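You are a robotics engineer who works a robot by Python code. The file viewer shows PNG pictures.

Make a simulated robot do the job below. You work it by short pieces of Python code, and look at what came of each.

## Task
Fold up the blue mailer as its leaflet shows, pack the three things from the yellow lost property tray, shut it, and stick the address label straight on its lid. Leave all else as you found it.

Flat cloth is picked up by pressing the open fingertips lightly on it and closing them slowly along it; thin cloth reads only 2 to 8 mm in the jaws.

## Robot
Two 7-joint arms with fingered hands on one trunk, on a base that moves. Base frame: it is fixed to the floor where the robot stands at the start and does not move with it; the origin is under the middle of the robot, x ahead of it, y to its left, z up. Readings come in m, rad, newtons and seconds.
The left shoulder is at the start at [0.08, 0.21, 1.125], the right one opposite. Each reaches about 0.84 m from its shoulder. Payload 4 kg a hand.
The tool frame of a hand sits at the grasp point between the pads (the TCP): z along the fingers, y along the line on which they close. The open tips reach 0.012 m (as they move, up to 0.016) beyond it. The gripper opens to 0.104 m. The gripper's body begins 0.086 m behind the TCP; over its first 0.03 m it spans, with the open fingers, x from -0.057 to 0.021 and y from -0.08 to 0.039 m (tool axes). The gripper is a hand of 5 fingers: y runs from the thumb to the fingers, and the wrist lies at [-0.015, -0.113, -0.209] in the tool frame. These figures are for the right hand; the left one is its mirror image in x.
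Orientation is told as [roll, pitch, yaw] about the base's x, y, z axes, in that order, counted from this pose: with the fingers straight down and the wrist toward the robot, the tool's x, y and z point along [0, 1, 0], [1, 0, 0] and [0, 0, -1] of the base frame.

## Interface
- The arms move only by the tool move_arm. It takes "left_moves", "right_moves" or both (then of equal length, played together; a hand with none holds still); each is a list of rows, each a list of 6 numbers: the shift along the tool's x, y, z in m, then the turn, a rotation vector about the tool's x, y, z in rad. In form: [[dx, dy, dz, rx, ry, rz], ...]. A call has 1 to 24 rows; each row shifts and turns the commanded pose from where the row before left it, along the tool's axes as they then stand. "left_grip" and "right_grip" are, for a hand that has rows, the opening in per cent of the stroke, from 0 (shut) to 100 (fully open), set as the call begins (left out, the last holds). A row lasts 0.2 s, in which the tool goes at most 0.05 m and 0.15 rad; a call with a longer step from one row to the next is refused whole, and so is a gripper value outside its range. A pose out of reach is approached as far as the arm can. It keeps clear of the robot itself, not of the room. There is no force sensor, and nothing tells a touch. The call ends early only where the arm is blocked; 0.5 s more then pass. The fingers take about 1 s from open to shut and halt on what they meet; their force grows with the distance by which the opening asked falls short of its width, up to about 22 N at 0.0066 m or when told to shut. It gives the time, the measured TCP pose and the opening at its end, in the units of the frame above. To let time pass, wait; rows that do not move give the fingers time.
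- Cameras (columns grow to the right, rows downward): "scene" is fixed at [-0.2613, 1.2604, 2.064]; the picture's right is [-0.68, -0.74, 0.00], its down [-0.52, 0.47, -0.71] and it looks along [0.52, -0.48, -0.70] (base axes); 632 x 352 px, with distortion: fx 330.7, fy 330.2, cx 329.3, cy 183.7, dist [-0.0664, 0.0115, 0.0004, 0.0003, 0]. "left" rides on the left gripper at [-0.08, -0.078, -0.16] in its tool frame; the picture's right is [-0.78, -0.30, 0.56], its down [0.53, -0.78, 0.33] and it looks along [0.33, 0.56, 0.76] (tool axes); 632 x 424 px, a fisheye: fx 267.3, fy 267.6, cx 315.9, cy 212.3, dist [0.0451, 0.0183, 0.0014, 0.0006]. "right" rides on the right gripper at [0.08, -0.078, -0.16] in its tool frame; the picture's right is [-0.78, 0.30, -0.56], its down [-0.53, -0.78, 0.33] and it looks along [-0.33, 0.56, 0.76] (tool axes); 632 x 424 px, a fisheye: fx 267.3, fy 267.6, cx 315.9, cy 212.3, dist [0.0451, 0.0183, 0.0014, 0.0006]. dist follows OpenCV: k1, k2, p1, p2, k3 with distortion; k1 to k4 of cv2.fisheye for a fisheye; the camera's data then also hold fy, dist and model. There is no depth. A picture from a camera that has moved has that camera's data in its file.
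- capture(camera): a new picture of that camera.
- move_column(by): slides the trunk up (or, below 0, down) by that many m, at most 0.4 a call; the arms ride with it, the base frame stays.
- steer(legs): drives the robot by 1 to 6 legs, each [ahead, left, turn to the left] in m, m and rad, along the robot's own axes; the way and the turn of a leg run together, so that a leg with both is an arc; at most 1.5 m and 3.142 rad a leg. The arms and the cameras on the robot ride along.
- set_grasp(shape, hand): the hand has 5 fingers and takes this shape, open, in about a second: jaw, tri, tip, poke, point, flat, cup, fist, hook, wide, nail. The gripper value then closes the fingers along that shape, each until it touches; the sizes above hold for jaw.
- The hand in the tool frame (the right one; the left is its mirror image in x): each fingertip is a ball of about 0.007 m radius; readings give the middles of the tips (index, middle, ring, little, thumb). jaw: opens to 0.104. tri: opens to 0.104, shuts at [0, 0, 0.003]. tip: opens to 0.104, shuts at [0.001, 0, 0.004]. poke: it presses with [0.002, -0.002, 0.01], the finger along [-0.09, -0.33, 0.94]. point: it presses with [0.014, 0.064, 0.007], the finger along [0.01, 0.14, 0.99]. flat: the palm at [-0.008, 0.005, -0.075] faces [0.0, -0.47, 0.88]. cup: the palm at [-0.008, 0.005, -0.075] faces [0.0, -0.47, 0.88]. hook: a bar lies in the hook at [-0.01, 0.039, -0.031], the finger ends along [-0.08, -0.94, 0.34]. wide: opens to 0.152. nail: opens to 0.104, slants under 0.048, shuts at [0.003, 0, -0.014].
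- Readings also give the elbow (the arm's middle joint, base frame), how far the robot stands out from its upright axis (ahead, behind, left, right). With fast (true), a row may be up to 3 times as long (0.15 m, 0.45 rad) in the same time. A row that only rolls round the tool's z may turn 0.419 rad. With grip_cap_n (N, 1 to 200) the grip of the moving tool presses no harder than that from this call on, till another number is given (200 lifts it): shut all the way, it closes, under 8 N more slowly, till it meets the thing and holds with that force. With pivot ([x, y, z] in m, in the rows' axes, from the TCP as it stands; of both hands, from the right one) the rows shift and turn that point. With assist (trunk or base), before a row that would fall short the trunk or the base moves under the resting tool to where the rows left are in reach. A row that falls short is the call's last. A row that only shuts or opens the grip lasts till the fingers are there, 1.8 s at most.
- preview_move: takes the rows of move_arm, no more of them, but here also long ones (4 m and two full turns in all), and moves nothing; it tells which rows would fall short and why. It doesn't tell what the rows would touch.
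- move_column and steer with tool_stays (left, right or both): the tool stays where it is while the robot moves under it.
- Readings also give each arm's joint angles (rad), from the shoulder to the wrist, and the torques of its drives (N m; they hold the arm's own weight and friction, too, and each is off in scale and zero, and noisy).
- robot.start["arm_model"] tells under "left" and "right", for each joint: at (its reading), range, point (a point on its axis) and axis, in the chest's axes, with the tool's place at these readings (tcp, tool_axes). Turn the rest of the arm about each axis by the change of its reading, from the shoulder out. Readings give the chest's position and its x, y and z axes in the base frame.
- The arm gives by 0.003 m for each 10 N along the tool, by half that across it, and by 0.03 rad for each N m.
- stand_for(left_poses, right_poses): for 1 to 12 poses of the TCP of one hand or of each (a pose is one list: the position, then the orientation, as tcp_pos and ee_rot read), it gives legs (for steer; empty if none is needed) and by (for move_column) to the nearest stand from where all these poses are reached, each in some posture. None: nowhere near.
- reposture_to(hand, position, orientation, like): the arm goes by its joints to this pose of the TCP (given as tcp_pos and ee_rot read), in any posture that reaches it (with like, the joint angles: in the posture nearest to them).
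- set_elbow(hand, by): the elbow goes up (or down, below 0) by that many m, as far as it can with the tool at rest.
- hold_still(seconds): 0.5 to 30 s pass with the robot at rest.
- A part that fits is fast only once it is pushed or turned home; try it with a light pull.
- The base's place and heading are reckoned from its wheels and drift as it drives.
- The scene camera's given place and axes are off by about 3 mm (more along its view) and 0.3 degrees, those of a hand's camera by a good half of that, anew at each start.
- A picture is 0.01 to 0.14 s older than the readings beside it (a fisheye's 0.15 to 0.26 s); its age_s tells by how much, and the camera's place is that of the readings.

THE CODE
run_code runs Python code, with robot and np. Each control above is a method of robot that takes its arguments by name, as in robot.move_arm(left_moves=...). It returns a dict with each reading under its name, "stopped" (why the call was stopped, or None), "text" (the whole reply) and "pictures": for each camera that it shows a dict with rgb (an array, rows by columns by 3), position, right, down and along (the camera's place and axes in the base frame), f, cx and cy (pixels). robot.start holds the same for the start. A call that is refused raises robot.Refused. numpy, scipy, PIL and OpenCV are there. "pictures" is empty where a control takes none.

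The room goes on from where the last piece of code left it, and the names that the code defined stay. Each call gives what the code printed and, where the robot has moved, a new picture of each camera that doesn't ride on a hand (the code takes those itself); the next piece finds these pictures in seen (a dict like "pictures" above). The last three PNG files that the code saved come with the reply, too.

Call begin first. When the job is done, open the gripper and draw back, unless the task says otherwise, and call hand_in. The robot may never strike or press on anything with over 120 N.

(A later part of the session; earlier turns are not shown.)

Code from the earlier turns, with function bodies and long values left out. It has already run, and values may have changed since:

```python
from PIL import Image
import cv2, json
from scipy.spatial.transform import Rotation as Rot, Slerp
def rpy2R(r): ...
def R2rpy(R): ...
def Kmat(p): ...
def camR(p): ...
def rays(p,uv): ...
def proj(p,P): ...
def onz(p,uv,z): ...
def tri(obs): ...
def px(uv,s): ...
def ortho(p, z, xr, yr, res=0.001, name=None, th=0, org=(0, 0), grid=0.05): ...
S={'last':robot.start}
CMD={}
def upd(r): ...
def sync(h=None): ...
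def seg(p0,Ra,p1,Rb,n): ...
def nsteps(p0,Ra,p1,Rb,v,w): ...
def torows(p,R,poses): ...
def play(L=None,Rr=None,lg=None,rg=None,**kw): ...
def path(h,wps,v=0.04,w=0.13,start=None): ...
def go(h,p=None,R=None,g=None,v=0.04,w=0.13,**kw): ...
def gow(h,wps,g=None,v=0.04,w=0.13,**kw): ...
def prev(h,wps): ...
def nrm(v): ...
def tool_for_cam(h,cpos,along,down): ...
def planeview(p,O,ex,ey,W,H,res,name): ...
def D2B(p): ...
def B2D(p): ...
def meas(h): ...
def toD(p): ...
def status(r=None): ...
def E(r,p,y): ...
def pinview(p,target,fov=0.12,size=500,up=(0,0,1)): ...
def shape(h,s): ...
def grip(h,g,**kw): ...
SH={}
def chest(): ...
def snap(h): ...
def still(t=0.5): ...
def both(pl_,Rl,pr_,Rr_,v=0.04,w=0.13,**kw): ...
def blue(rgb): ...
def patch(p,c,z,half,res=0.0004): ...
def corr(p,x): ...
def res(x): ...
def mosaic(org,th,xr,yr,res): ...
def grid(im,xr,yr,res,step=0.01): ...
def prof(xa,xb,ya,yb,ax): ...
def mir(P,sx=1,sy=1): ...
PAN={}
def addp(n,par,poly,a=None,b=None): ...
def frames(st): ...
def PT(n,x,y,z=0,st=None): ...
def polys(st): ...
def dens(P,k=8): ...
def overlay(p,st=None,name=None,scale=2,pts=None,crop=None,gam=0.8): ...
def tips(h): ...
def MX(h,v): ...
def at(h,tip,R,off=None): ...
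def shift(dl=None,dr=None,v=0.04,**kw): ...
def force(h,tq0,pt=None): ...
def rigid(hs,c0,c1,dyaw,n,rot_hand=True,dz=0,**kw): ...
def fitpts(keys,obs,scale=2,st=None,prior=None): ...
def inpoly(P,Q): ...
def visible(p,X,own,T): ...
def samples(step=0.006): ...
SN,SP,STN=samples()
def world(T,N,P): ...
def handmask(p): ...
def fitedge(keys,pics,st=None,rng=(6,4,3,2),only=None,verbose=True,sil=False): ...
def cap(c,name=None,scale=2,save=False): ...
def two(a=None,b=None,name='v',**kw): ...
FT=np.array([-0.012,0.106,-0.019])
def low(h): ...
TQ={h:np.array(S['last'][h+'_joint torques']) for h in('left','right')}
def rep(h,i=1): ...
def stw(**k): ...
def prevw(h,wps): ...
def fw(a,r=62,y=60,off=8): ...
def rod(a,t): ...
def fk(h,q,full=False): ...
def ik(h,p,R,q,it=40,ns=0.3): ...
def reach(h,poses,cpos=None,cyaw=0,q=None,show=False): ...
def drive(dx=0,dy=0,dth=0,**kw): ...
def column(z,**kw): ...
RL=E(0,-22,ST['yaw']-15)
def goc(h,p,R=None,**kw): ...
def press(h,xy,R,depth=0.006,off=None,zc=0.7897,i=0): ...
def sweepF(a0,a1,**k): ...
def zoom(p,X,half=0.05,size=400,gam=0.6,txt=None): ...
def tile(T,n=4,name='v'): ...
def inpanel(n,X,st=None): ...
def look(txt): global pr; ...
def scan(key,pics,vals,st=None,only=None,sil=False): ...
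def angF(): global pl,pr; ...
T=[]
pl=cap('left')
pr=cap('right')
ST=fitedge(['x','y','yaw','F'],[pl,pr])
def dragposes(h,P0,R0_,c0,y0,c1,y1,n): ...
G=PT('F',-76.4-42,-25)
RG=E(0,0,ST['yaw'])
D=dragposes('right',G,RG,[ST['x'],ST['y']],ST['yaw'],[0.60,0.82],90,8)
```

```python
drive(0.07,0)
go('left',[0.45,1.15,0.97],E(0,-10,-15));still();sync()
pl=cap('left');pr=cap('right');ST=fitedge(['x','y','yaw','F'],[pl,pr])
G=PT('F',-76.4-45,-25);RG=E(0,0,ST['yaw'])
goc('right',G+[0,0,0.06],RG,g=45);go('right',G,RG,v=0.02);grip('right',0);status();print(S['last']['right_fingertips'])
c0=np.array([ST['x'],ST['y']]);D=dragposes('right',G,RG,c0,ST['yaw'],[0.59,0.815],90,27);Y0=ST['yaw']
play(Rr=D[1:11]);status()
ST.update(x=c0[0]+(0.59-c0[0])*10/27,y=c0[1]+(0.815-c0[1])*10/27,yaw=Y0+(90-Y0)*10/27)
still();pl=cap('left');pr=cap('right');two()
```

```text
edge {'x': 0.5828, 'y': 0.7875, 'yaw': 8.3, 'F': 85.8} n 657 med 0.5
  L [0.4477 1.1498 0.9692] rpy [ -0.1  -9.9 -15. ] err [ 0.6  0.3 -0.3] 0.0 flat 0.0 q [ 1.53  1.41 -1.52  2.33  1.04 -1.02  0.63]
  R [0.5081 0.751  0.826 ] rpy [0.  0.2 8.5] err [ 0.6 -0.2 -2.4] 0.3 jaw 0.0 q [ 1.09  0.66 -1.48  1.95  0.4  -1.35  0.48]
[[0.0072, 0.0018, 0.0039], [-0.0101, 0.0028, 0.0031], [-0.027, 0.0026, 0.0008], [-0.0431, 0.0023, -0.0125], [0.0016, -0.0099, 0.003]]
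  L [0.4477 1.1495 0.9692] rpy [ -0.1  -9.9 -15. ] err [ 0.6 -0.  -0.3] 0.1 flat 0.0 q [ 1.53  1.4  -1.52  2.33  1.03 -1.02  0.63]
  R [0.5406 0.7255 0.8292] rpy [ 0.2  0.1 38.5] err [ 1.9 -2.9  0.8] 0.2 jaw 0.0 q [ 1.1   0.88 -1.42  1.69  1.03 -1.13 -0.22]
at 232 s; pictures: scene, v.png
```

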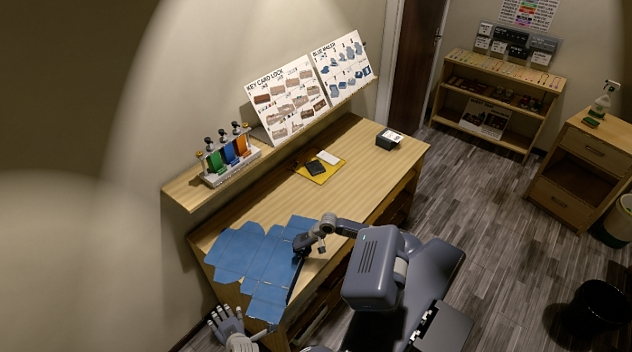

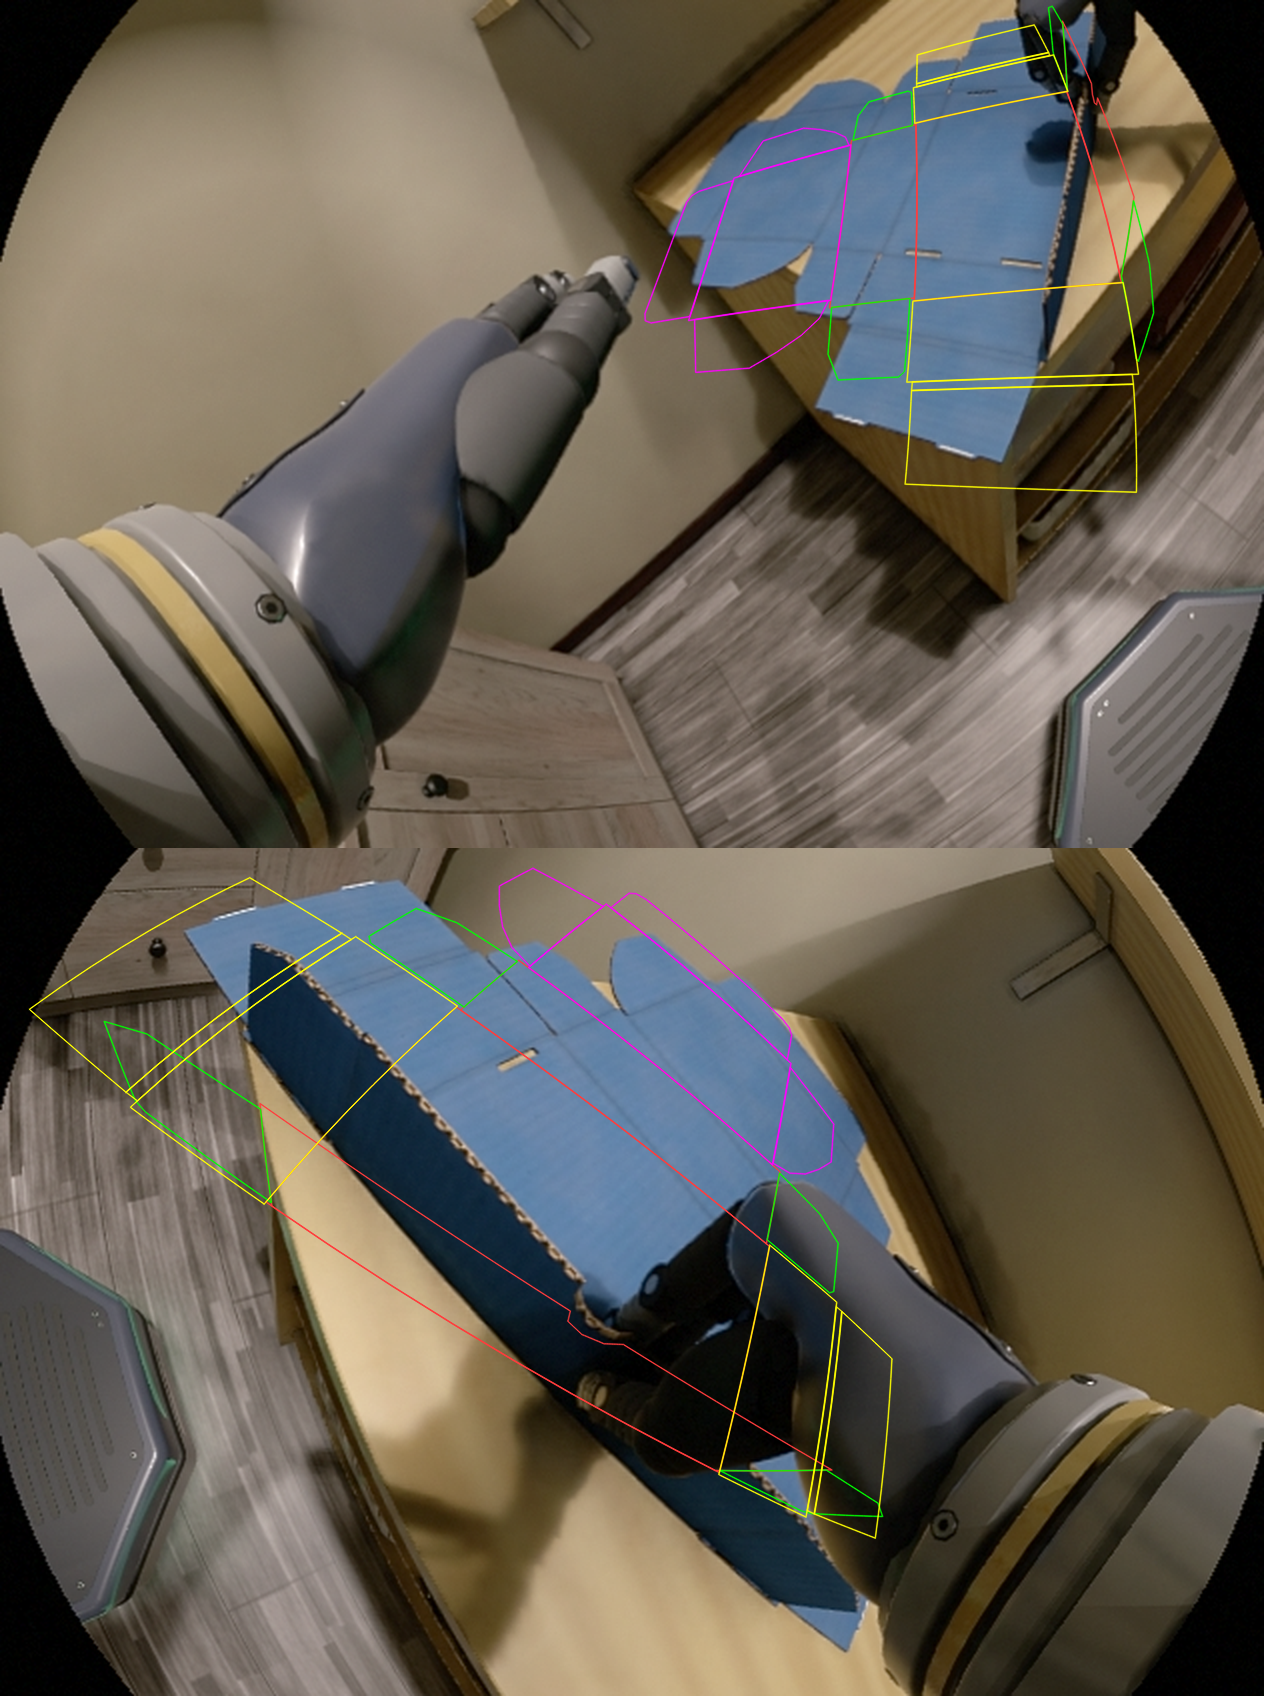

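```python
ST=fitpts(['x','y','yaw'],[(pl,'base',(40,113.6),(923,253)),(pl,'base',(-40,113.6),(1021,263)),(pr,'base',(40,113.6),(517,1059-848))])
lag=ST['yaw']-np.degrees(R2rpy(meas('right')[1])[2]);rel=inpanel('base',meas('right')[0]);print(lag,rel)
play(Rr=D[11:]);status();still()
yw=np.degrees(R2rpy(meas('right')[1])[2])+lag;c=meas('right')[0]-Rot.from_euler('z',yw,degrees=True).apply(rel/1000)
ST.update(x=c[0],y=c[1],yaw=yw)
pl=cap('left');pr=cap('right');two()
```

```text
fit {'x': 0.6039, 'y': 0.779, 'yaw': 23.9} res [-0.1  1.3  0.   0.   0.3  0.4]
-14.5505829230326 [-79.7987 -22.8482  45.7   ]
  L [0.4477 1.1498 0.9692] rpy [ -0.1  -9.9 -15. ] err [ 0.6  0.3 -0.3] 0.0 flat 0.0 q [ 1.54  1.4  -1.52  2.34  1.03 -1.02  0.63]
  R [0.6166 0.733  0.8287] rpy [ 0.1 -0.2 90.2] err [ 1.6 -2.3  0.3] 0.3 jaw 0.0 q [ 0.57  1.17 -1.21  0.82  1.68 -1.44 -1.45]
at 236 s; pictures: scene, v.png
```

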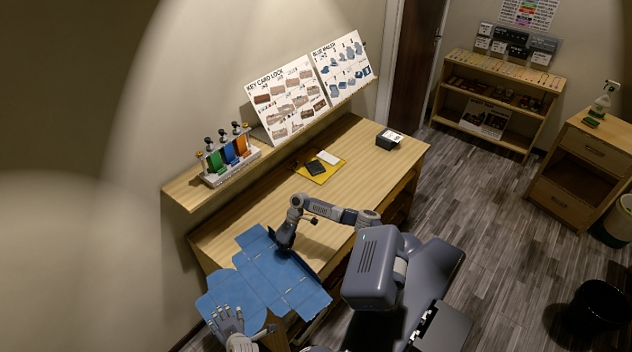

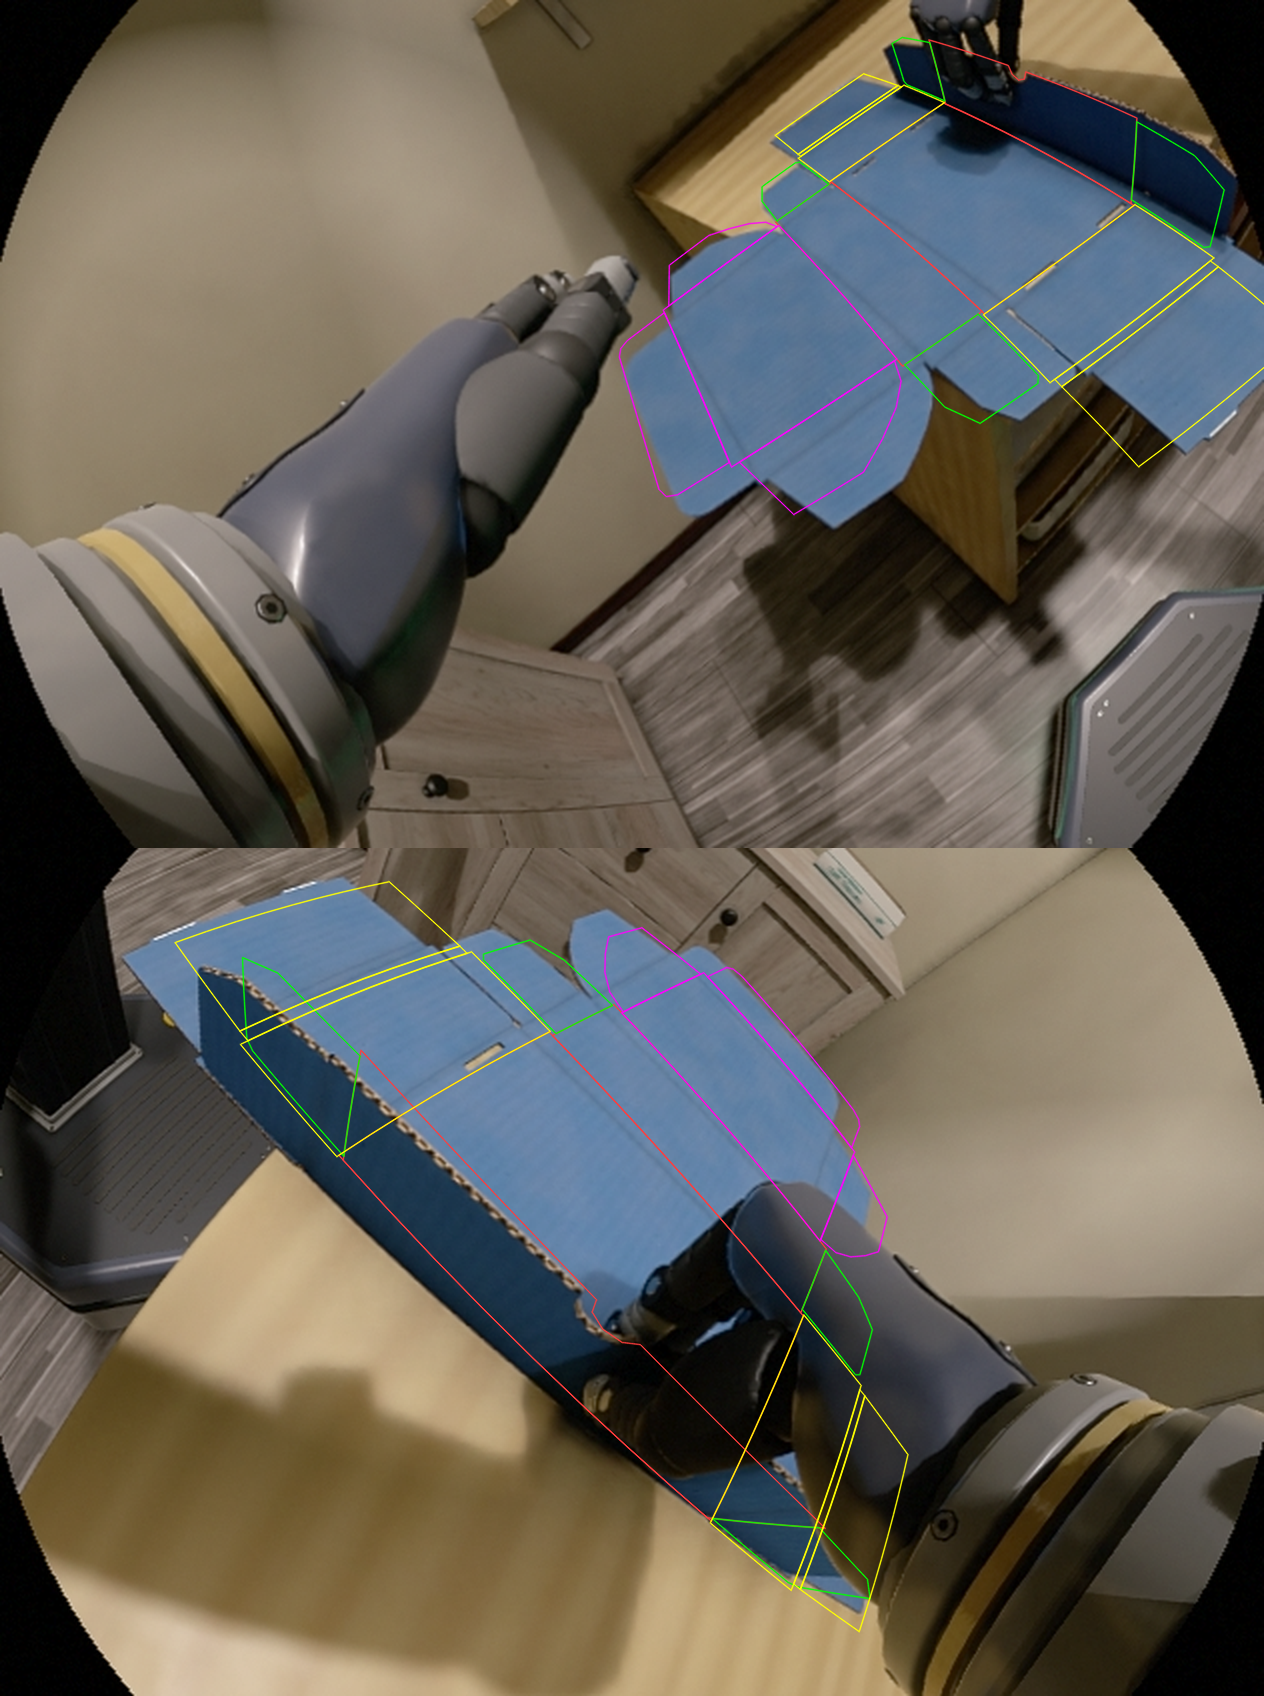

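```python
grip('right',45);go('right',CMD['right'][0]+[0,0,0.08],v=0.02);go('right',[0.55,0.66,0.96],E(0,0,45));still();sync()
ST=fitpts(['x','y','yaw'],[(pl,'base',(40,113.6),(1040,275)),(pl,'base',(-40,113.6),(1112,215)),(pr,'base',(40,113.6),(485,1056-848)),(pl,'wL',(269,172),(835,527))])
pl=cap('left');pr=cap('right');ST=fitedge(['x','y','yaw','F'],[pl,pr],rng=(8,6,4,3,2));overlay(pl,name='l')
def bw(a,r,y=0,off=10): return PT('B',76.4+r,y,-off,stw(B=a))
def Bposes():
    yw=ST['yaw']-180+35;W=[]
    for a,r,pt,off in [(0,100,-56,25),(0,100,-56,10),(10,100,-52,10),(22,95,-44,10),(32,75,-34,10),(42,60,-26,10),(60,55,-22,10),(80,55,-22,10),(100,55,-22,10),(115,54,-20,10),(130,53,-18,10),(140,52,-16,10)]:
        W.append(at('left',bw(a,r,0,off),E(0,pt,yw),FT))
    return W
WB=Bposes();WR=[at('right',PT('base',-20,65,0),E(0,-25,ST['yaw']-90),FT)]
res_=[]
for cx in(0.04,-0.03,-0.1):
    for cy in(0.92,1.0,1.08):
        for cz in(1.0,1.08,1.16):
            a,b=reach('left',WB,[cx,cy,cz]),reach('right',WR,[cx,cy,cz]);res_.append((min(a,b),cx,cy,cz,a,b))
for r in sorted(res_)[::-1][:8]: print(np.array(r))
print(PT('base',0,0),bw(0,100))
```

```text
fit {'x': 0.6059, 'y': 0.8093, 'yaw': 79.7} res [ 0.9  0.4  0.4  0.4  0.7  1.9 -0.1  0.4]
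edge {'x': 0.6048, 'y': 0.8119, 'yaw': 79.6, 'F': 82.8} n 674 med 0.58
[ 0.46 -0.03  1.    1.    0.46  0.46]
[ 0.42 -0.03  1.08  1.    0.44  0.42]
[0.39 0.04 0.92 1.   0.65 0.39]
[0.35 0.04 0.92 1.08 0.39 0.35]
[ 0.34 -0.03  0.92  1.    0.34  0.57]
[0.27 0.04 1.   1.   0.82 0.27]
[0.22 0.04 1.08 1.   0.22 0.23]
[0.17 0.04 1.   1.08 0.5  0.17]
[0.6048 0.8119 0.7835] [0.6367 0.9854 0.7735]
at 242 s; pictures: scene, l.png
```

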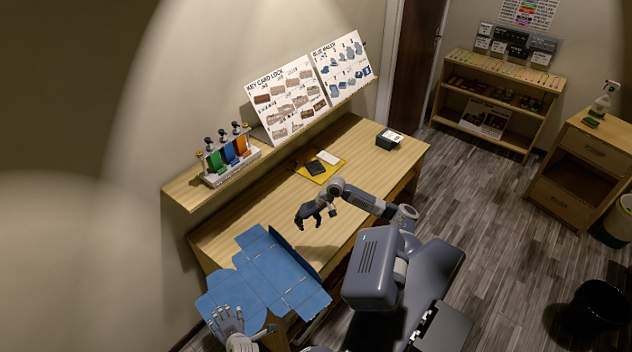

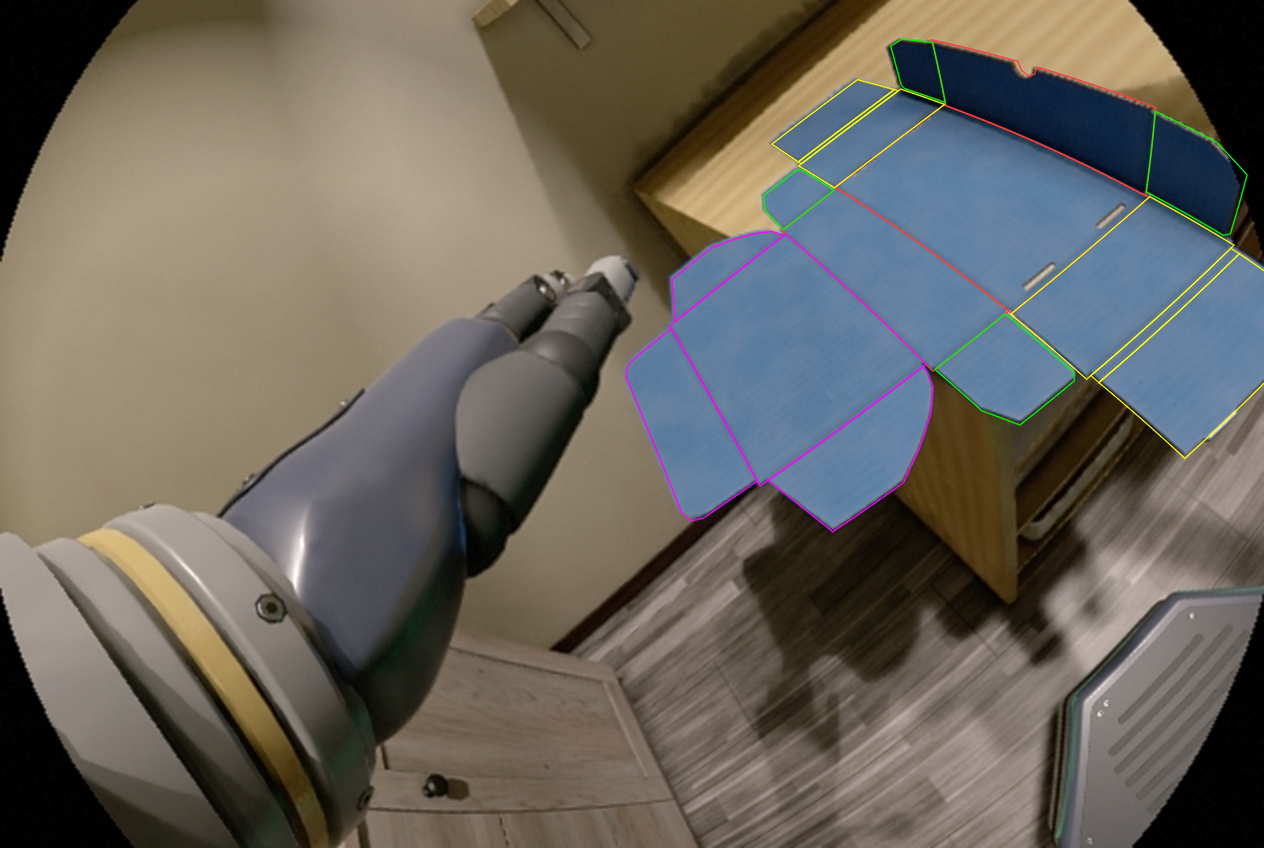

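```python
MCP=np.array([[0.009,0.028,-0.085],[-0.011,0.031,-0.084],[-0.029,0.028,-0.086],[-0.046,0.021,-0.091]])
FL=np.array([[0.045,0.026,0.022],[0.048,0.029,0.023],[0.045,0.027,0.022],[0.038,0.022,0.021]])
def chain(a,tip,L,bulge,ratio=0.7):
    d=tip-a;n=np.linalg.norm(d);u=d/n;b=nrm(bulge-u*(bulge@u))
    ths=np.linspace(0,2.0,81);A=np.stack([0*ths,ths,ths*(1+ratio)],1)
    e=np.stack([(L*np.cos(A)).sum(1),(L*np.sin(A)).sum(1)],1);k=np.argmin(np.abs(np.hypot(*e.T)-n));ph=np.arctan2(e[k,1],e[k,0])
    P=[a]
    for l,an in zip(L[:2],A[k]): P.append(P[-1]+l*(np.cos(ph-an)*u+np.sin(ph-an)*b))
    return P+[tip]
def handsph(T,shape_=None):
    T=np.array(T,float);out=[]
    def cap_(n,a,b,r0,r1,k):
        for f in np.linspace(0,1,k): out.append((n,*(np.array(a)+(np.array(b)-np.array(a))*f),r0+(r1-r0)*f))
    for i,n in enumerate(['idx','mid','ring','lit']):
        d=T[i]-MCP[i];P=chain(MCP[i],T[i],FL[i],np.array([0,d[2],-d[1]]))
        cap_(n+'1',P[0],P[1],.011,.009,6);cap_(n+'2',P[1],P[2],.009,.008,4);cap_(n+'3',P[2],P[3]*0.7+P[2]*0.3,.008,.007,3);cap_(n+'T',P[3],P[3],.007,.007,1)
    a=np.array([0.004,-0.036,-0.098]);P=chain(a,T[4],np.array([0.046,0.036,0.025]),np.array([0.25,-1,0.3]),1.6)
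    cap_('th1',P[0],P[1],.017,.012,6);cap_('th2',P[1],P[2],.011,.009,5);cap_('th3',P[2],P[3]*0.7+P[2]*0.3,.009,.008,3);cap_('thT',P[3],P[3],.007,.007,1)
    for x in(0.006,-0.018,-0.042): cap_('palm',[x,0.02,-0.093],[x*0.8-0.003,-0.05,-0.125],.016,.02,6)
    cap_('wrist',[-0.015,-0.068,-0.15],[-0.015,-0.113,-0.209],.04,.05,4)
    cap_('cam',[0.083,-0.085,-0.17],[0.04,-0.09,-0.175],.026,.015,3)
    return np.array([o[0] for o in out]),np.array([o[1:4] for o in out]),np.array([o[4] for o in out])
def jawtips(g,sh='jaw'):
    f=g/100;return SH[sh,0]*(1-f)+SH[sh,100]*f
SH['jaw',0]=np.array([[.006,.007,.004],[-.011,.007,.004],[-.027,.008,0],[-.042,.01,-.012],[0,-.008,.003]])
def hs(h,pose,T):
    N,P,r=handsph(T);return N,pose[0]+MX(h,P)@pose[1].T,r
def dpoly(P,Q):
    d=np.full(len(Q),9.)
    for a,b in zip(P,np.roll(P,-1,0)):
        t=np.clip((Q-a)@(b-a)/((b-a)@(b-a)),0,1);d=np.minimum(d,np.linalg.norm(Q-a-t[:,None]*(b-a),axis=1))
    return np.where(inpoly(P,Q),0,d)
BOXES={'desk':([0.457,-0.41,0.0],[1.09,0.967,0.7815]),'shelf':([0.885,-0.41,1.07],[1.1,0.967,1.45])}
def clear(h,pose,T,st=None,thr=0.008,other=None,tag='',quiet=False):
    N,X,r=hs(h,pose,T);Tf=frames(st or ST);o=[]
    for n,d in PAN.items():
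        R,t=Tf[n];L=(X-t)@R;D=np.hypot(dpoly(d['poly'],L[:,:2]),L[:,2])-r-0.0015;k=D.argmin()
        if D[k]<thr: o.append((n,str(N[k]),int(round(D[k]*1000))))
    for n,(a,b) in BOXES.items():
        D=np.linalg.norm(np.maximum(np.maximum(np.array(a)-X,X-np.array(b)),0),axis=1)-r;k=D.argmin()
        if D[k]<thr: o.append((n,str(N[k]),int(round(D[k]*1000))))
    if other is not None:
        N2,X2,r2=other;D=np.linalg.norm(X[:,None]-X2[None],axis=2)-r[:,None]-r2[None];i,j=np.unravel_index(D.argmin(),D.shape)
        if D[i,j]<0.03: o.append(('other:'+N2[j],str(N[i]),int(round(D[i,j]*1000))))
    if not quiet: print(tag,' '.join('%s-%s:%d'%x for x in o))
    return o
def curT(h): return MX(h,S['last'][h+'_fingertips'])
def drawhand(im,p,sph,scale=2):
    N,X,r=sph;uv=(proj(p,X)+.5)*scale-.5;d=np.linalg.norm(X-p['position'],axis=1)
    for u,rr,dd in zip(uv,r,d):
        if dd>0.06: cv2.circle(im,(int(u[0]),int(u[1])),int(p['f']*rr/dd*scale),(0,255,255),1)
    return im
FLT=SH['flat',100]
WR=at('right',PT('base',-20,65,7),E(0,-25,ST['yaw']-90),FT)
for a,w in zip([0,0,10,22,32,42,60,80,100,115,130,140],WB): clear('left',w,FLT,stw(B=a),other=hs('right',WR,FLT),tag='L%d'%a)
for a in(0,100,120,130): clear('right',WR,FLT,stw(B=a),tag='R%d'%a)
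```

```text
L0 
L0 lid-mid2:2
L10 lid-midT:2
L22 lid-midT:2
L32 B-midT:2 lid-midT:2
L42 B-idxT:1 lid-idx2:2
L60 B-idxT:0 lid-idx2:5
L80 B-idxT:-2
L100 B-idxT:-2
L115 B-idxT:-2
L130 B-idxT:-2
L140 B-idxT:-1
R0 base-idxT:-4 F-litT:6 SL-th1:2 TL-th1:1 IL-th1:0 desk-idxT:-1
R100 base-idxT:-4 F-litT:6 SL-th1:2 TL-th1:1 IL-th1:0 desk-idxT:-1
R120 base-idxT:-4 F-litT:6 SL-th1:2 TL-th1:1 IL-th1:0 desk-idxT:-1
R130 base-idxT:-4 F-litT:6 SL-th1:2 TL-th1:1 IL-th1:0 desk-idxT:-1
at 242 s; pictures: none, as the robot has not moved
```

```python
both([0.45,1.20,1.05],E(0,-15,-25),[0.55,0.68,1.06],E(0,-10,15));shape('right','flat')
drive(-0.07,0.06);column(1.03);status();print(chest()[0])
still();pl=cap('left');pr=cap('right');ST=fitedge(['x','y','yaw','F'],[pl,pr],rng=(6,4,3,2))
RH=E(0,-18,ST['yaw']-90);WR=at('right',PT('base',-20,65,7),RH,FT);WB=Bposes()
for a in(0,120,130): clear('right',WR,FLT,stw(B=a),tag='R%d'%a)
prevw('right',[(WR[0]+[0,0,0.11],RH),WR])
d=WB[0][1]@nrm([0,0.755,0.655]);d[2]=0;d=nrm(d)
pre=[(WB[0][0]-d*0.25+[0,0,0.1],E(0,-35,ST['yaw']-145)),(WB[0][0]-d*0.25+[0,0,-0.015],WB[0][1])]
prevw('left',pre+WB)
for w in path('left',pre+WB[:1]): clear('left',w,FLT,thr=0.015,tag='.',quiet=True) and print(w[0],clear('left',w,FLT,thr=0.015,quiet=True))
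```

```text
L [0.3823 1.2629 0.9205] rpy [  0.  -15.1 -25.1] err [0. 0. 0.] 0.0 flat 0.0 q [ 1.72  1.47 -1.22  2.16  1.67 -1.01  0.01]
  R [0.4815 0.7421 0.9295] rpy [  0.1 -10.3  14.8] err [0. 0. 0.] 0.0 flat 0.0958 q [ 1.12  1.38 -1.07  1.91  1.19 -1.35  0.42]
[-0.0274  0.9835  1.0309]
edge {'x': 0.605, 'y': 0.8119, 'yaw': 79.7, 'F': 86.4} n 659 med 0.46
R0 base-idxT:-3 F-litT:6 desk-idxT:1
R120 base-idxT:-3 F-litT:6 desk-idxT:1
R130 base-idxT:-3 F-litT:6 desk-idxT:1
right every row is in reach
left every row is in reach
[0.6074 1.02   0.66  ] [('desk', 'idxT', 10)]
at 249 s; pictures: scene
```

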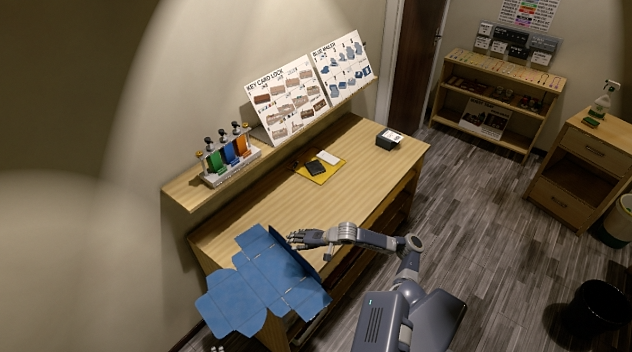

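```python
go('right',WR[0]+[0,0,0.11],RH)
press('right',PT('base',-20,65),RH,depth=0.013,off=FT,zc=0.7925,i=1)
gow('left',pre);goc('left',*WB[0],v=0.03);print(tips('left'))
TQ['left']=np.array(S['last']['left_joint torques'])
gow('left',WB[1:6],v=0.01,w=0.06);rep('left');rep('right');still()
pl=cap('left');pr=cap('right');ST['B']=40
a=overlay(pr);drawhand(a,pr,hs('left',meas('left'),curT('left')));b=overlay(pl);drawhand(b,pl,hs('right',meas('right'),curT('right')))
Image.fromarray(np.vstack([b,a])).save('v.png')
```

```text
r cmd [0.4462 0.8326 0.7287] err [ 0.4 -2.2  4.3] tipz [790.6 790.  790.4 788.3 795.6] F [-2.5  0.5  6.1]
[[0.609  0.9867 0.7534]
 [0.6352 0.9869 0.7576]
 [0.6495 1.0038 0.7543]
 [0.6614 1.0344 0.7429]
 [0.5674 1.0119 0.7316]]
l cmd [0.5806 1.0115 0.7527] err [ 1.7  5.3 -1.4] tipz [812.5 815.2 815.7 817.3 817.3] F [-5.9  8.1 -3.4]
r cmd [0.4462 0.8326 0.7287] err [ 1.6 -4.3  6.4] tipz [793.7 790.4 791.1 795.6 799.8] F [ 2.4 -2.3 11.2]
at 264 s; pictures: scene, v.png
```

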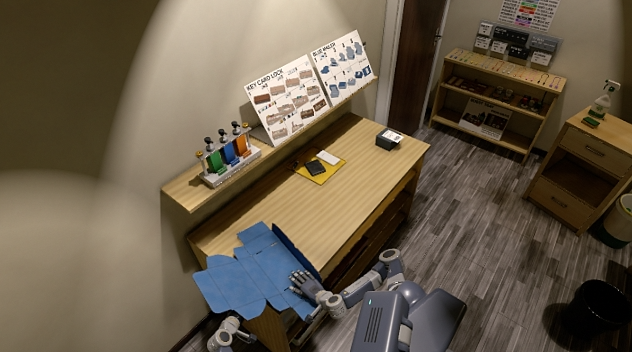

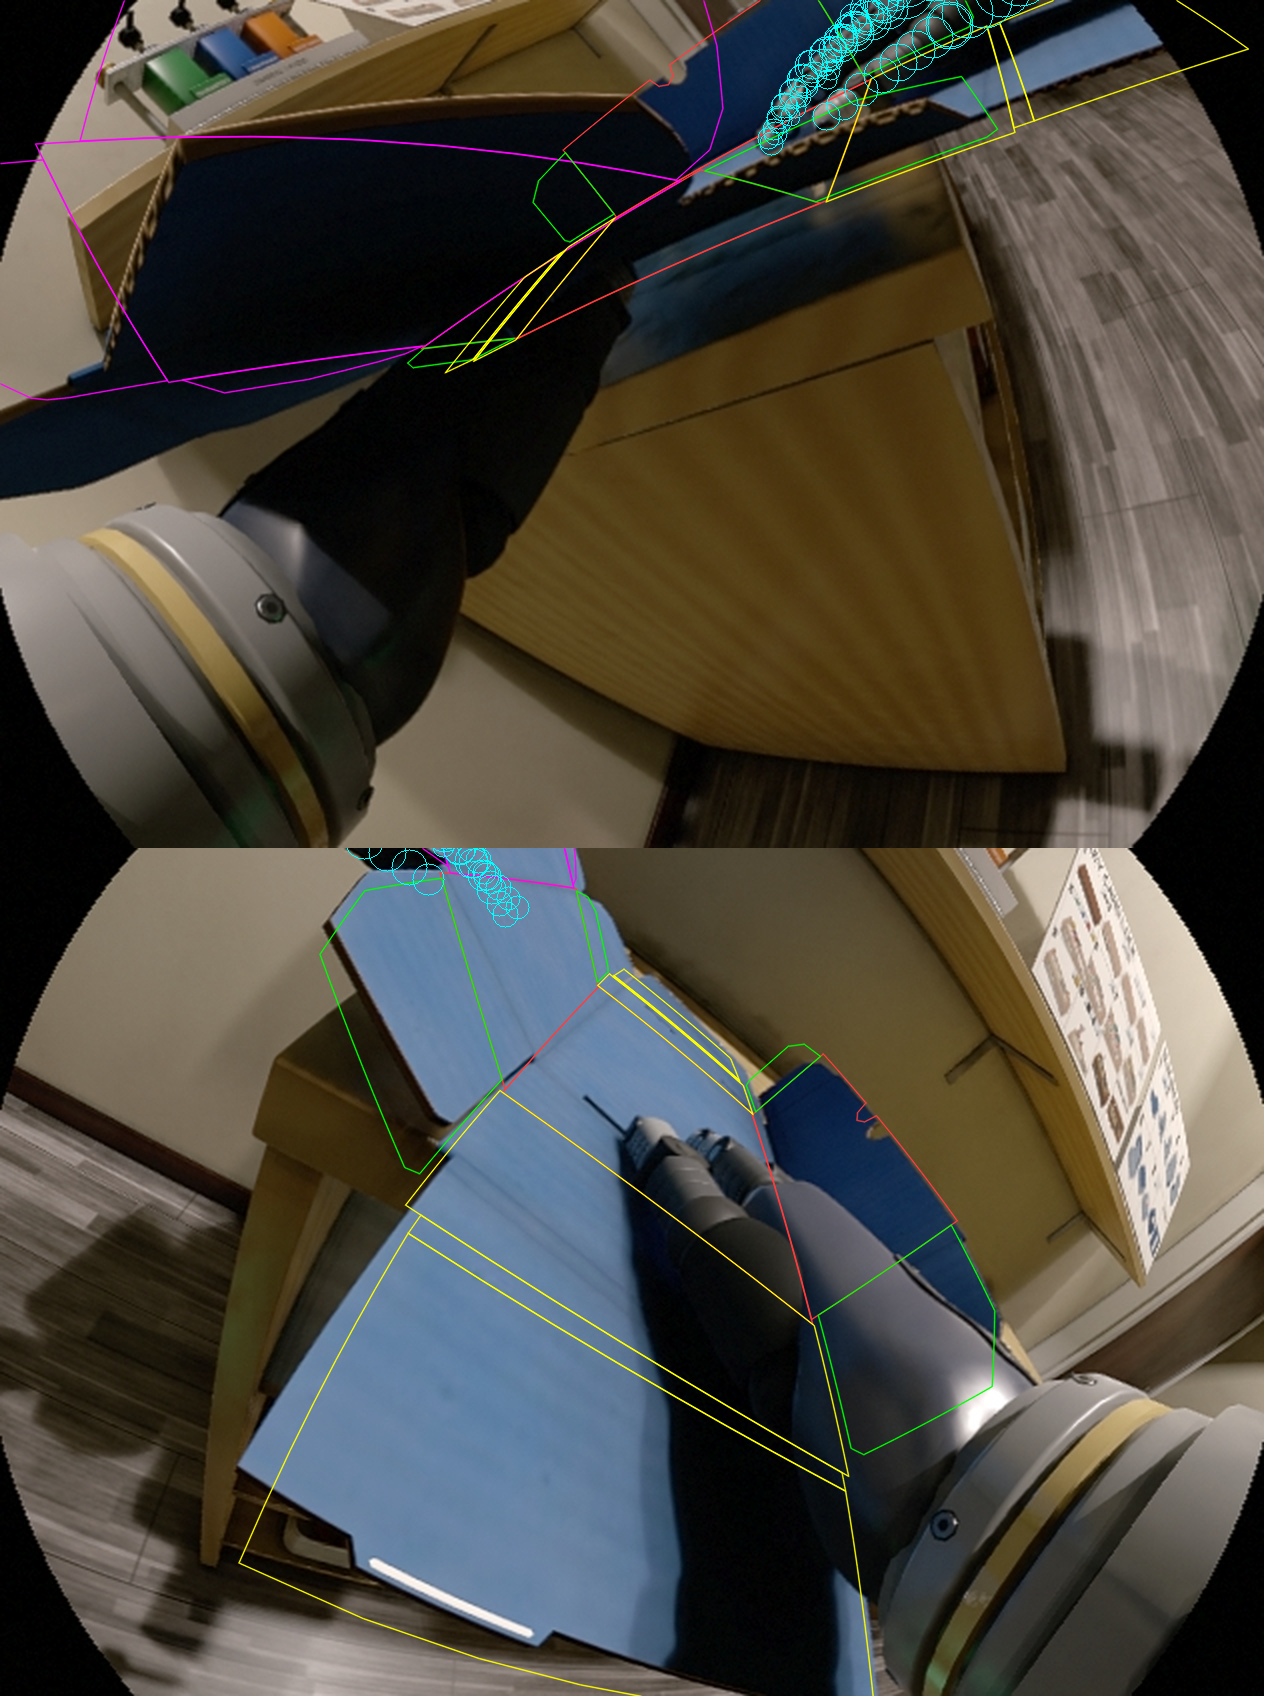

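```python
obs=[(pr,'IL',(70.5,269.5),(238,1466-848)),(pr,'eBL',(131,188.5),(323,925-848)),(pr,'eBL',(84,188.5),(432,1115-848)),(pr,'F',(-149.4,-10),(868,1126-848)),(pr,'base',(56,113.6),(585,1098-848)),(pr,'B',(80,117),(536,1053-848)),
(pl,'eBL',(131,188.5),(925,102)),(pl,'F',(-149.4,-10),(672,62)),(pl,'lid',(150.5,109),(683,203)),(pr,'F',(-149.4,117),(964,1240-848))]
s1=fitpts(['x','y','z','yaw','pitch','roll','B'],obs)
s1=fitedge(['x','y','z','yaw','pitch','roll','B','lid','F','SL'],[pl,pr],st=s1,rng=(6,4,3,2));two(st=s1)
clear('left',meas('left'),curT('left'),s1);clear('right',meas('right'),curT('right'),s1);print(inpanel('B',tips('left'),s1))
```

```text
fit {'x': 0.6063, 'y': 0.8013, 'z': 0.7887, 'yaw': 76.4, 'pitch': -5.3, 'roll': -0.1, 'B': 20.7} res [ -0.5   1.   -0.1   0.9   1.   -0.4   6.1  -0.2   0.1   0.7  -1.   -0.2  -2.6  -1.   -4.5   5.6 -17.3   4.5  -0.    0.7]
edge {'x': 0.6064, 'y': 0.8027, 'z': 0.788, 'yaw': 76.6, 'pitch': -5.1, 'roll': -0.6, 'B': 22.9, 'lid': 0.3, 'F': 88.3, 'SL': 1.1} n 255 med 0.5
 B-idx3:1 lid-idx1:0
 base-midT:-3 F-litT:4 eFL-lit2:7 SL-thT:2 TL-th1:8 desk-midT:2
[[137.5405  33.7736 -11.8912]
 [141.5313  10.1252 -12.2483]
 [161.7821   0.058  -22.55  ]
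 [193.1039  -2.3508 -37.3552]
 [156.0993  85.2236 -16.5516]]
at 264 s; pictures: v.png
```

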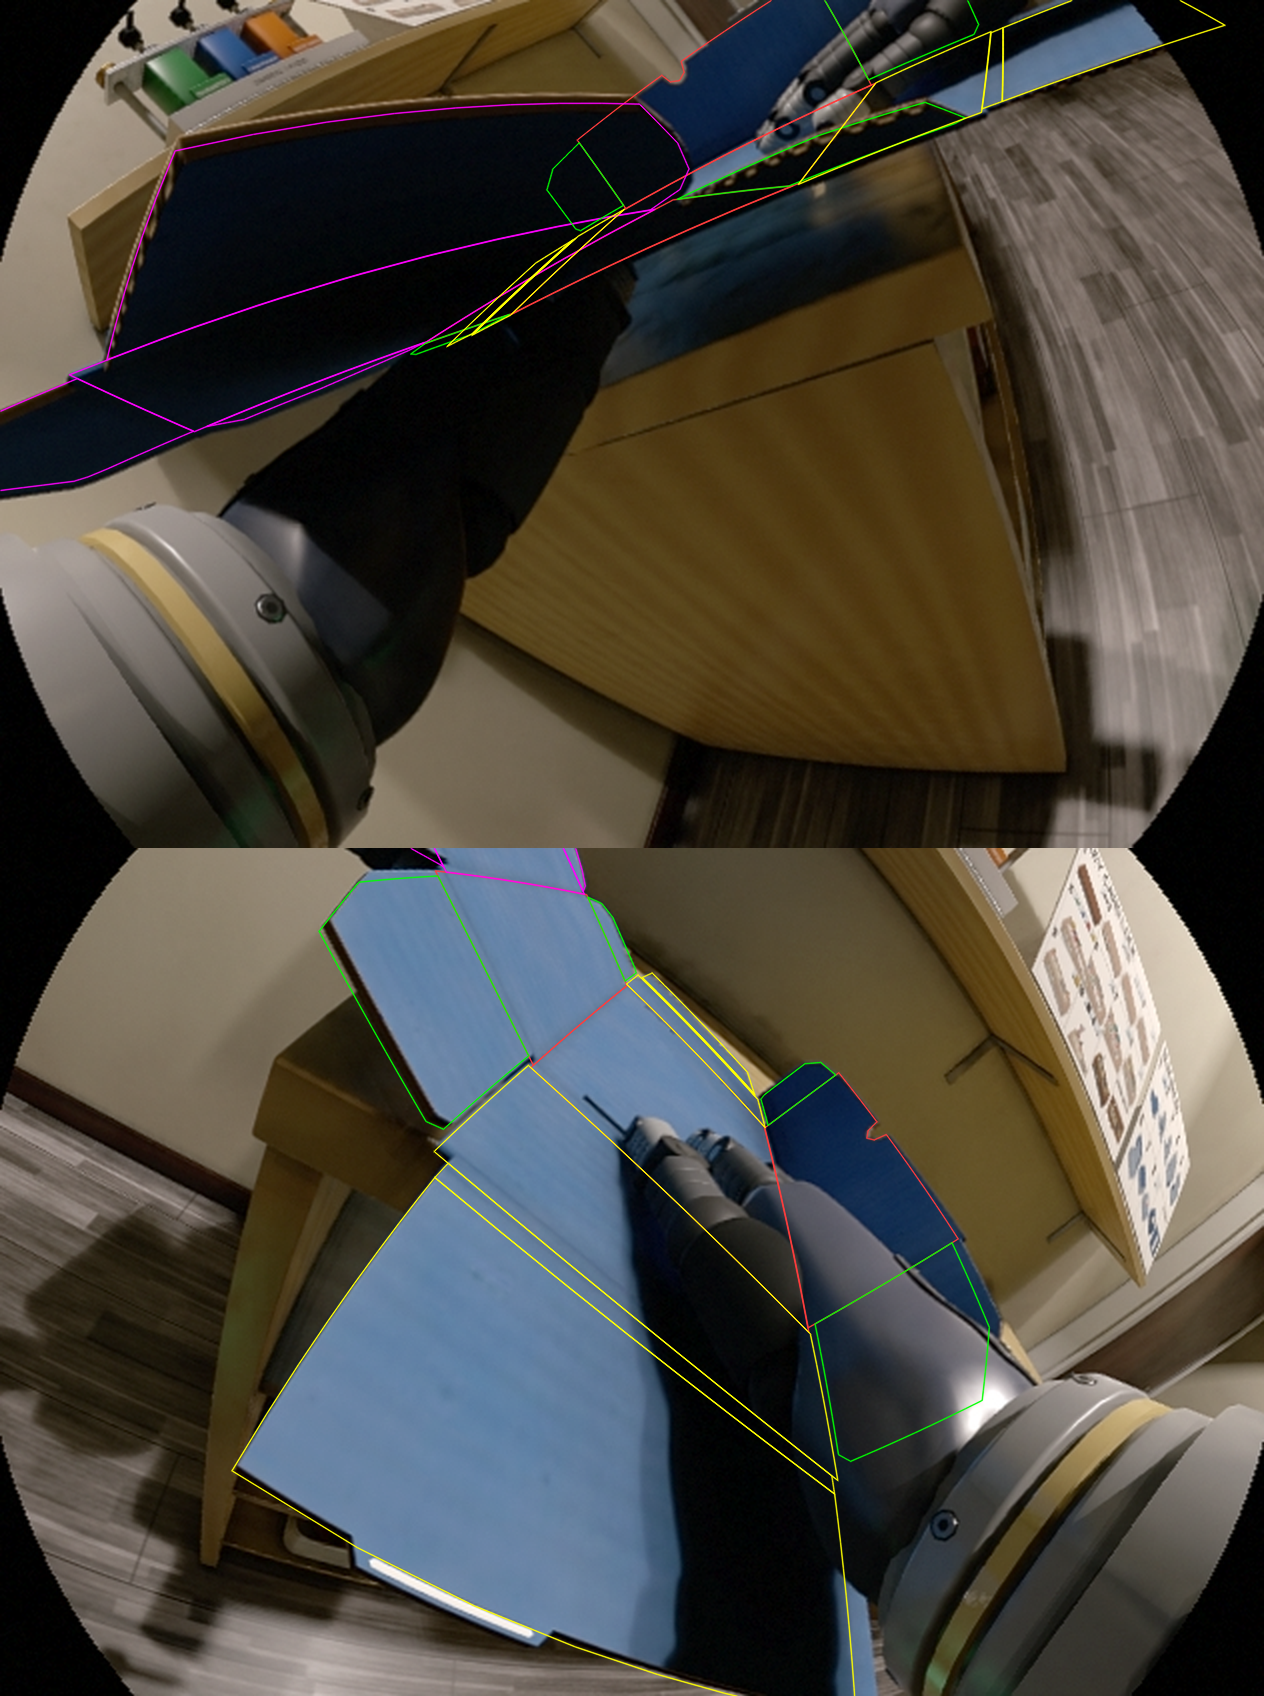

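```python
ex=frames(ST)['base'][0][:,0]
shift(ex*0.008+[-0.003,0,0],[0,0,-0.006],v=0.004);rep('left',0);rep('right');still()
pl=cap('left');pr=cap('right');s1.update(pitch=-3,z=0.786,y=0.806)
s1=fitedge(['x','y','z','yaw','pitch','roll','B','F','SL'],[pl,pr],st=s1,rng=(10,8,6,4,3,2));two(st=s1)
clear('left',meas('left'),curT('left'),s1);print(inpanel('B',tips('left'),s1),inpanel('base',tips('right'),s1))
```

```text
l cmd [0.579  1.0194 0.7527] err [ 0.5  1.9 -2.6] tipz [812.  814.9 814.  815.9 815.7] F [-5.6  3.4 -5.8]
r cmd [0.4462 0.8326 0.7227] err [ 4.2 -4.4  9.7] tipz [790.1 788.9 791.7 793.7 797.8] F [-2.1 -2.  14.7]
edge {'x': 0.606, 'y': 0.8026, 'z': 0.7893, 'yaw': 77.0, 'pitch': -5.1, 'roll': -1.9, 'B': 24.0, 'F': 93.1, 'SL': -2.1} n 252 med 0.68
 B-idx3:5 lid-idx1:0
[[142.2314  37.1397 -16.8498]
 [145.3984  11.8947 -17.1133]
 [163.6308   2.2967 -27.463 ]
 [194.6833  -0.6152 -42.7377]
 [159.9171  87.4857 -20.3556]] [[  5.451   78.4969   3.0099]
 [-16.3221  67.2636   3.4961]
 [-39.2606  75.0548   8.3244]
 [-61.9347  98.3401  13.4361]
 [ 32.6827 124.3392  10.097 ]]
at 265 s; pictures: scene, v.png
```

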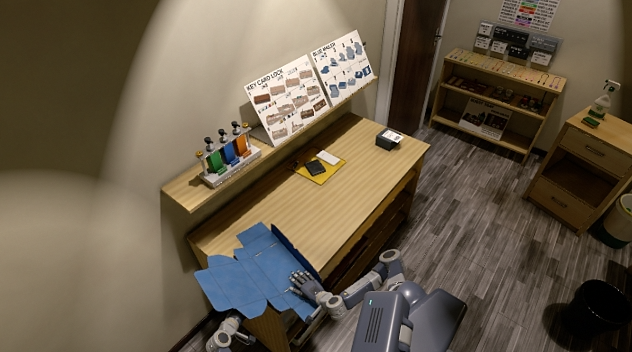

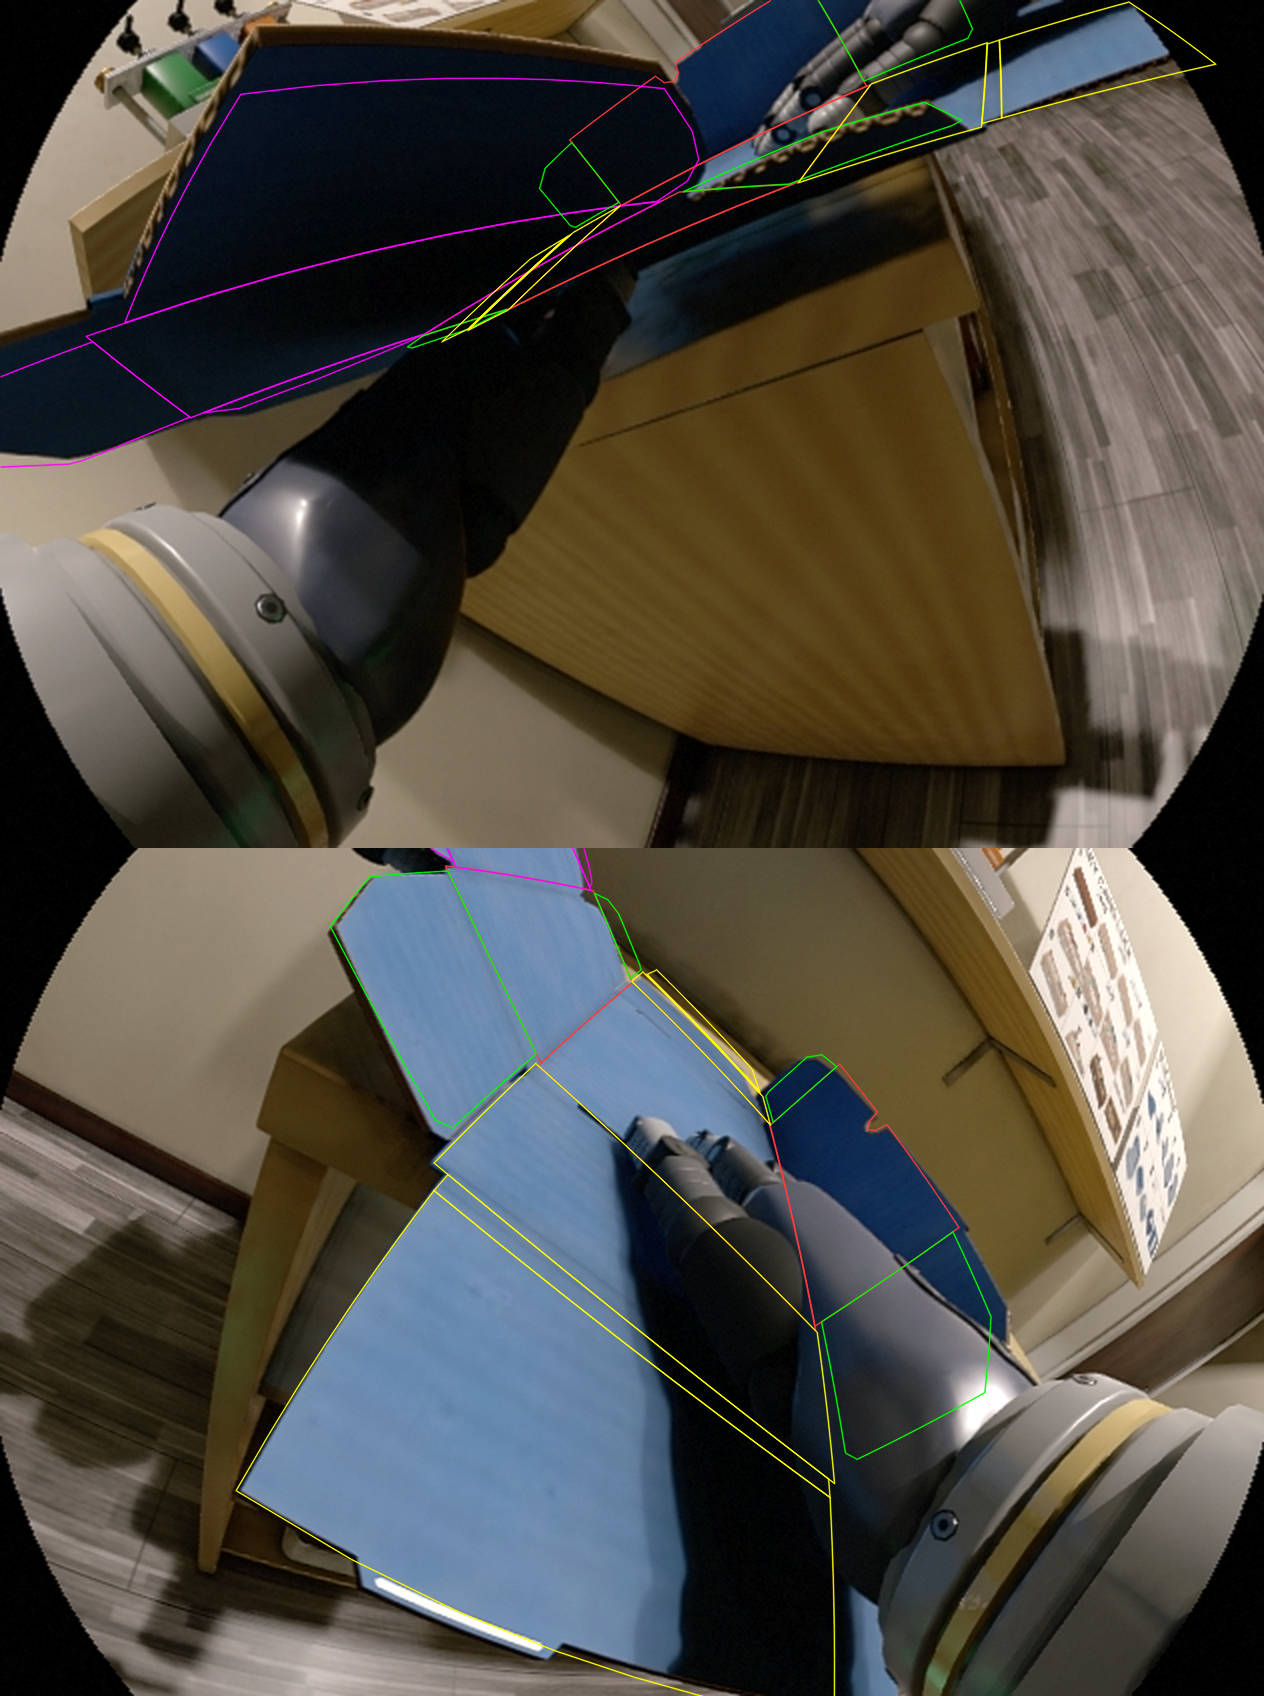

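```python
ST.update(x=0.606,y=0.803,yaw=76.8,F=85)
FI=np.array([0.012,0.094,-0.022])
cI=CMD['left'][0]+CMD['left'][1]@MX('left',FI);b=inpanel('base',cI);print(b,np.hypot(b[0]-76.4,b[2]),np.degrees(np.arctan2(b[2],b[0]-76.4)))
yB=b[1];YW=np.degrees(R2rpy(CMD['left'][1])[2])
def pol(a,r,y): return PT('base',76.4+r*np.cos(np.radians(a)),y,r*np.sin(np.radians(a)))
gow('left',[at('left',pol(a,r,yB),E(0,-24,YW),FI) for a,r in[(35,66),(45,64),(55,62),(65,60),(75,59),(85,58)]],v=0.008);rep('left',0);rep('right')
still();pl=cap('left');pr=cap('right');ps=cap('scene');ST['B']=88;two()
```

```text
[138.0736  39.1783  30.1523] 68.64977442483229 26.05408989543733
l cmd [0.5652 0.9661 0.7829] err [0.6 3.3 3. ] tipz [851.  842.3 848.  850.3 851.1] F [-8.1  9.6 -0.4]
r cmd [0.4462 0.8326 0.7227] err [ 2.9 -3.5  8.6] tipz [788.7 787.1 789.8 792.4 796.2] F [ 1.7 -2.  13.5]
at 269 s; pictures: scene, v.png
```

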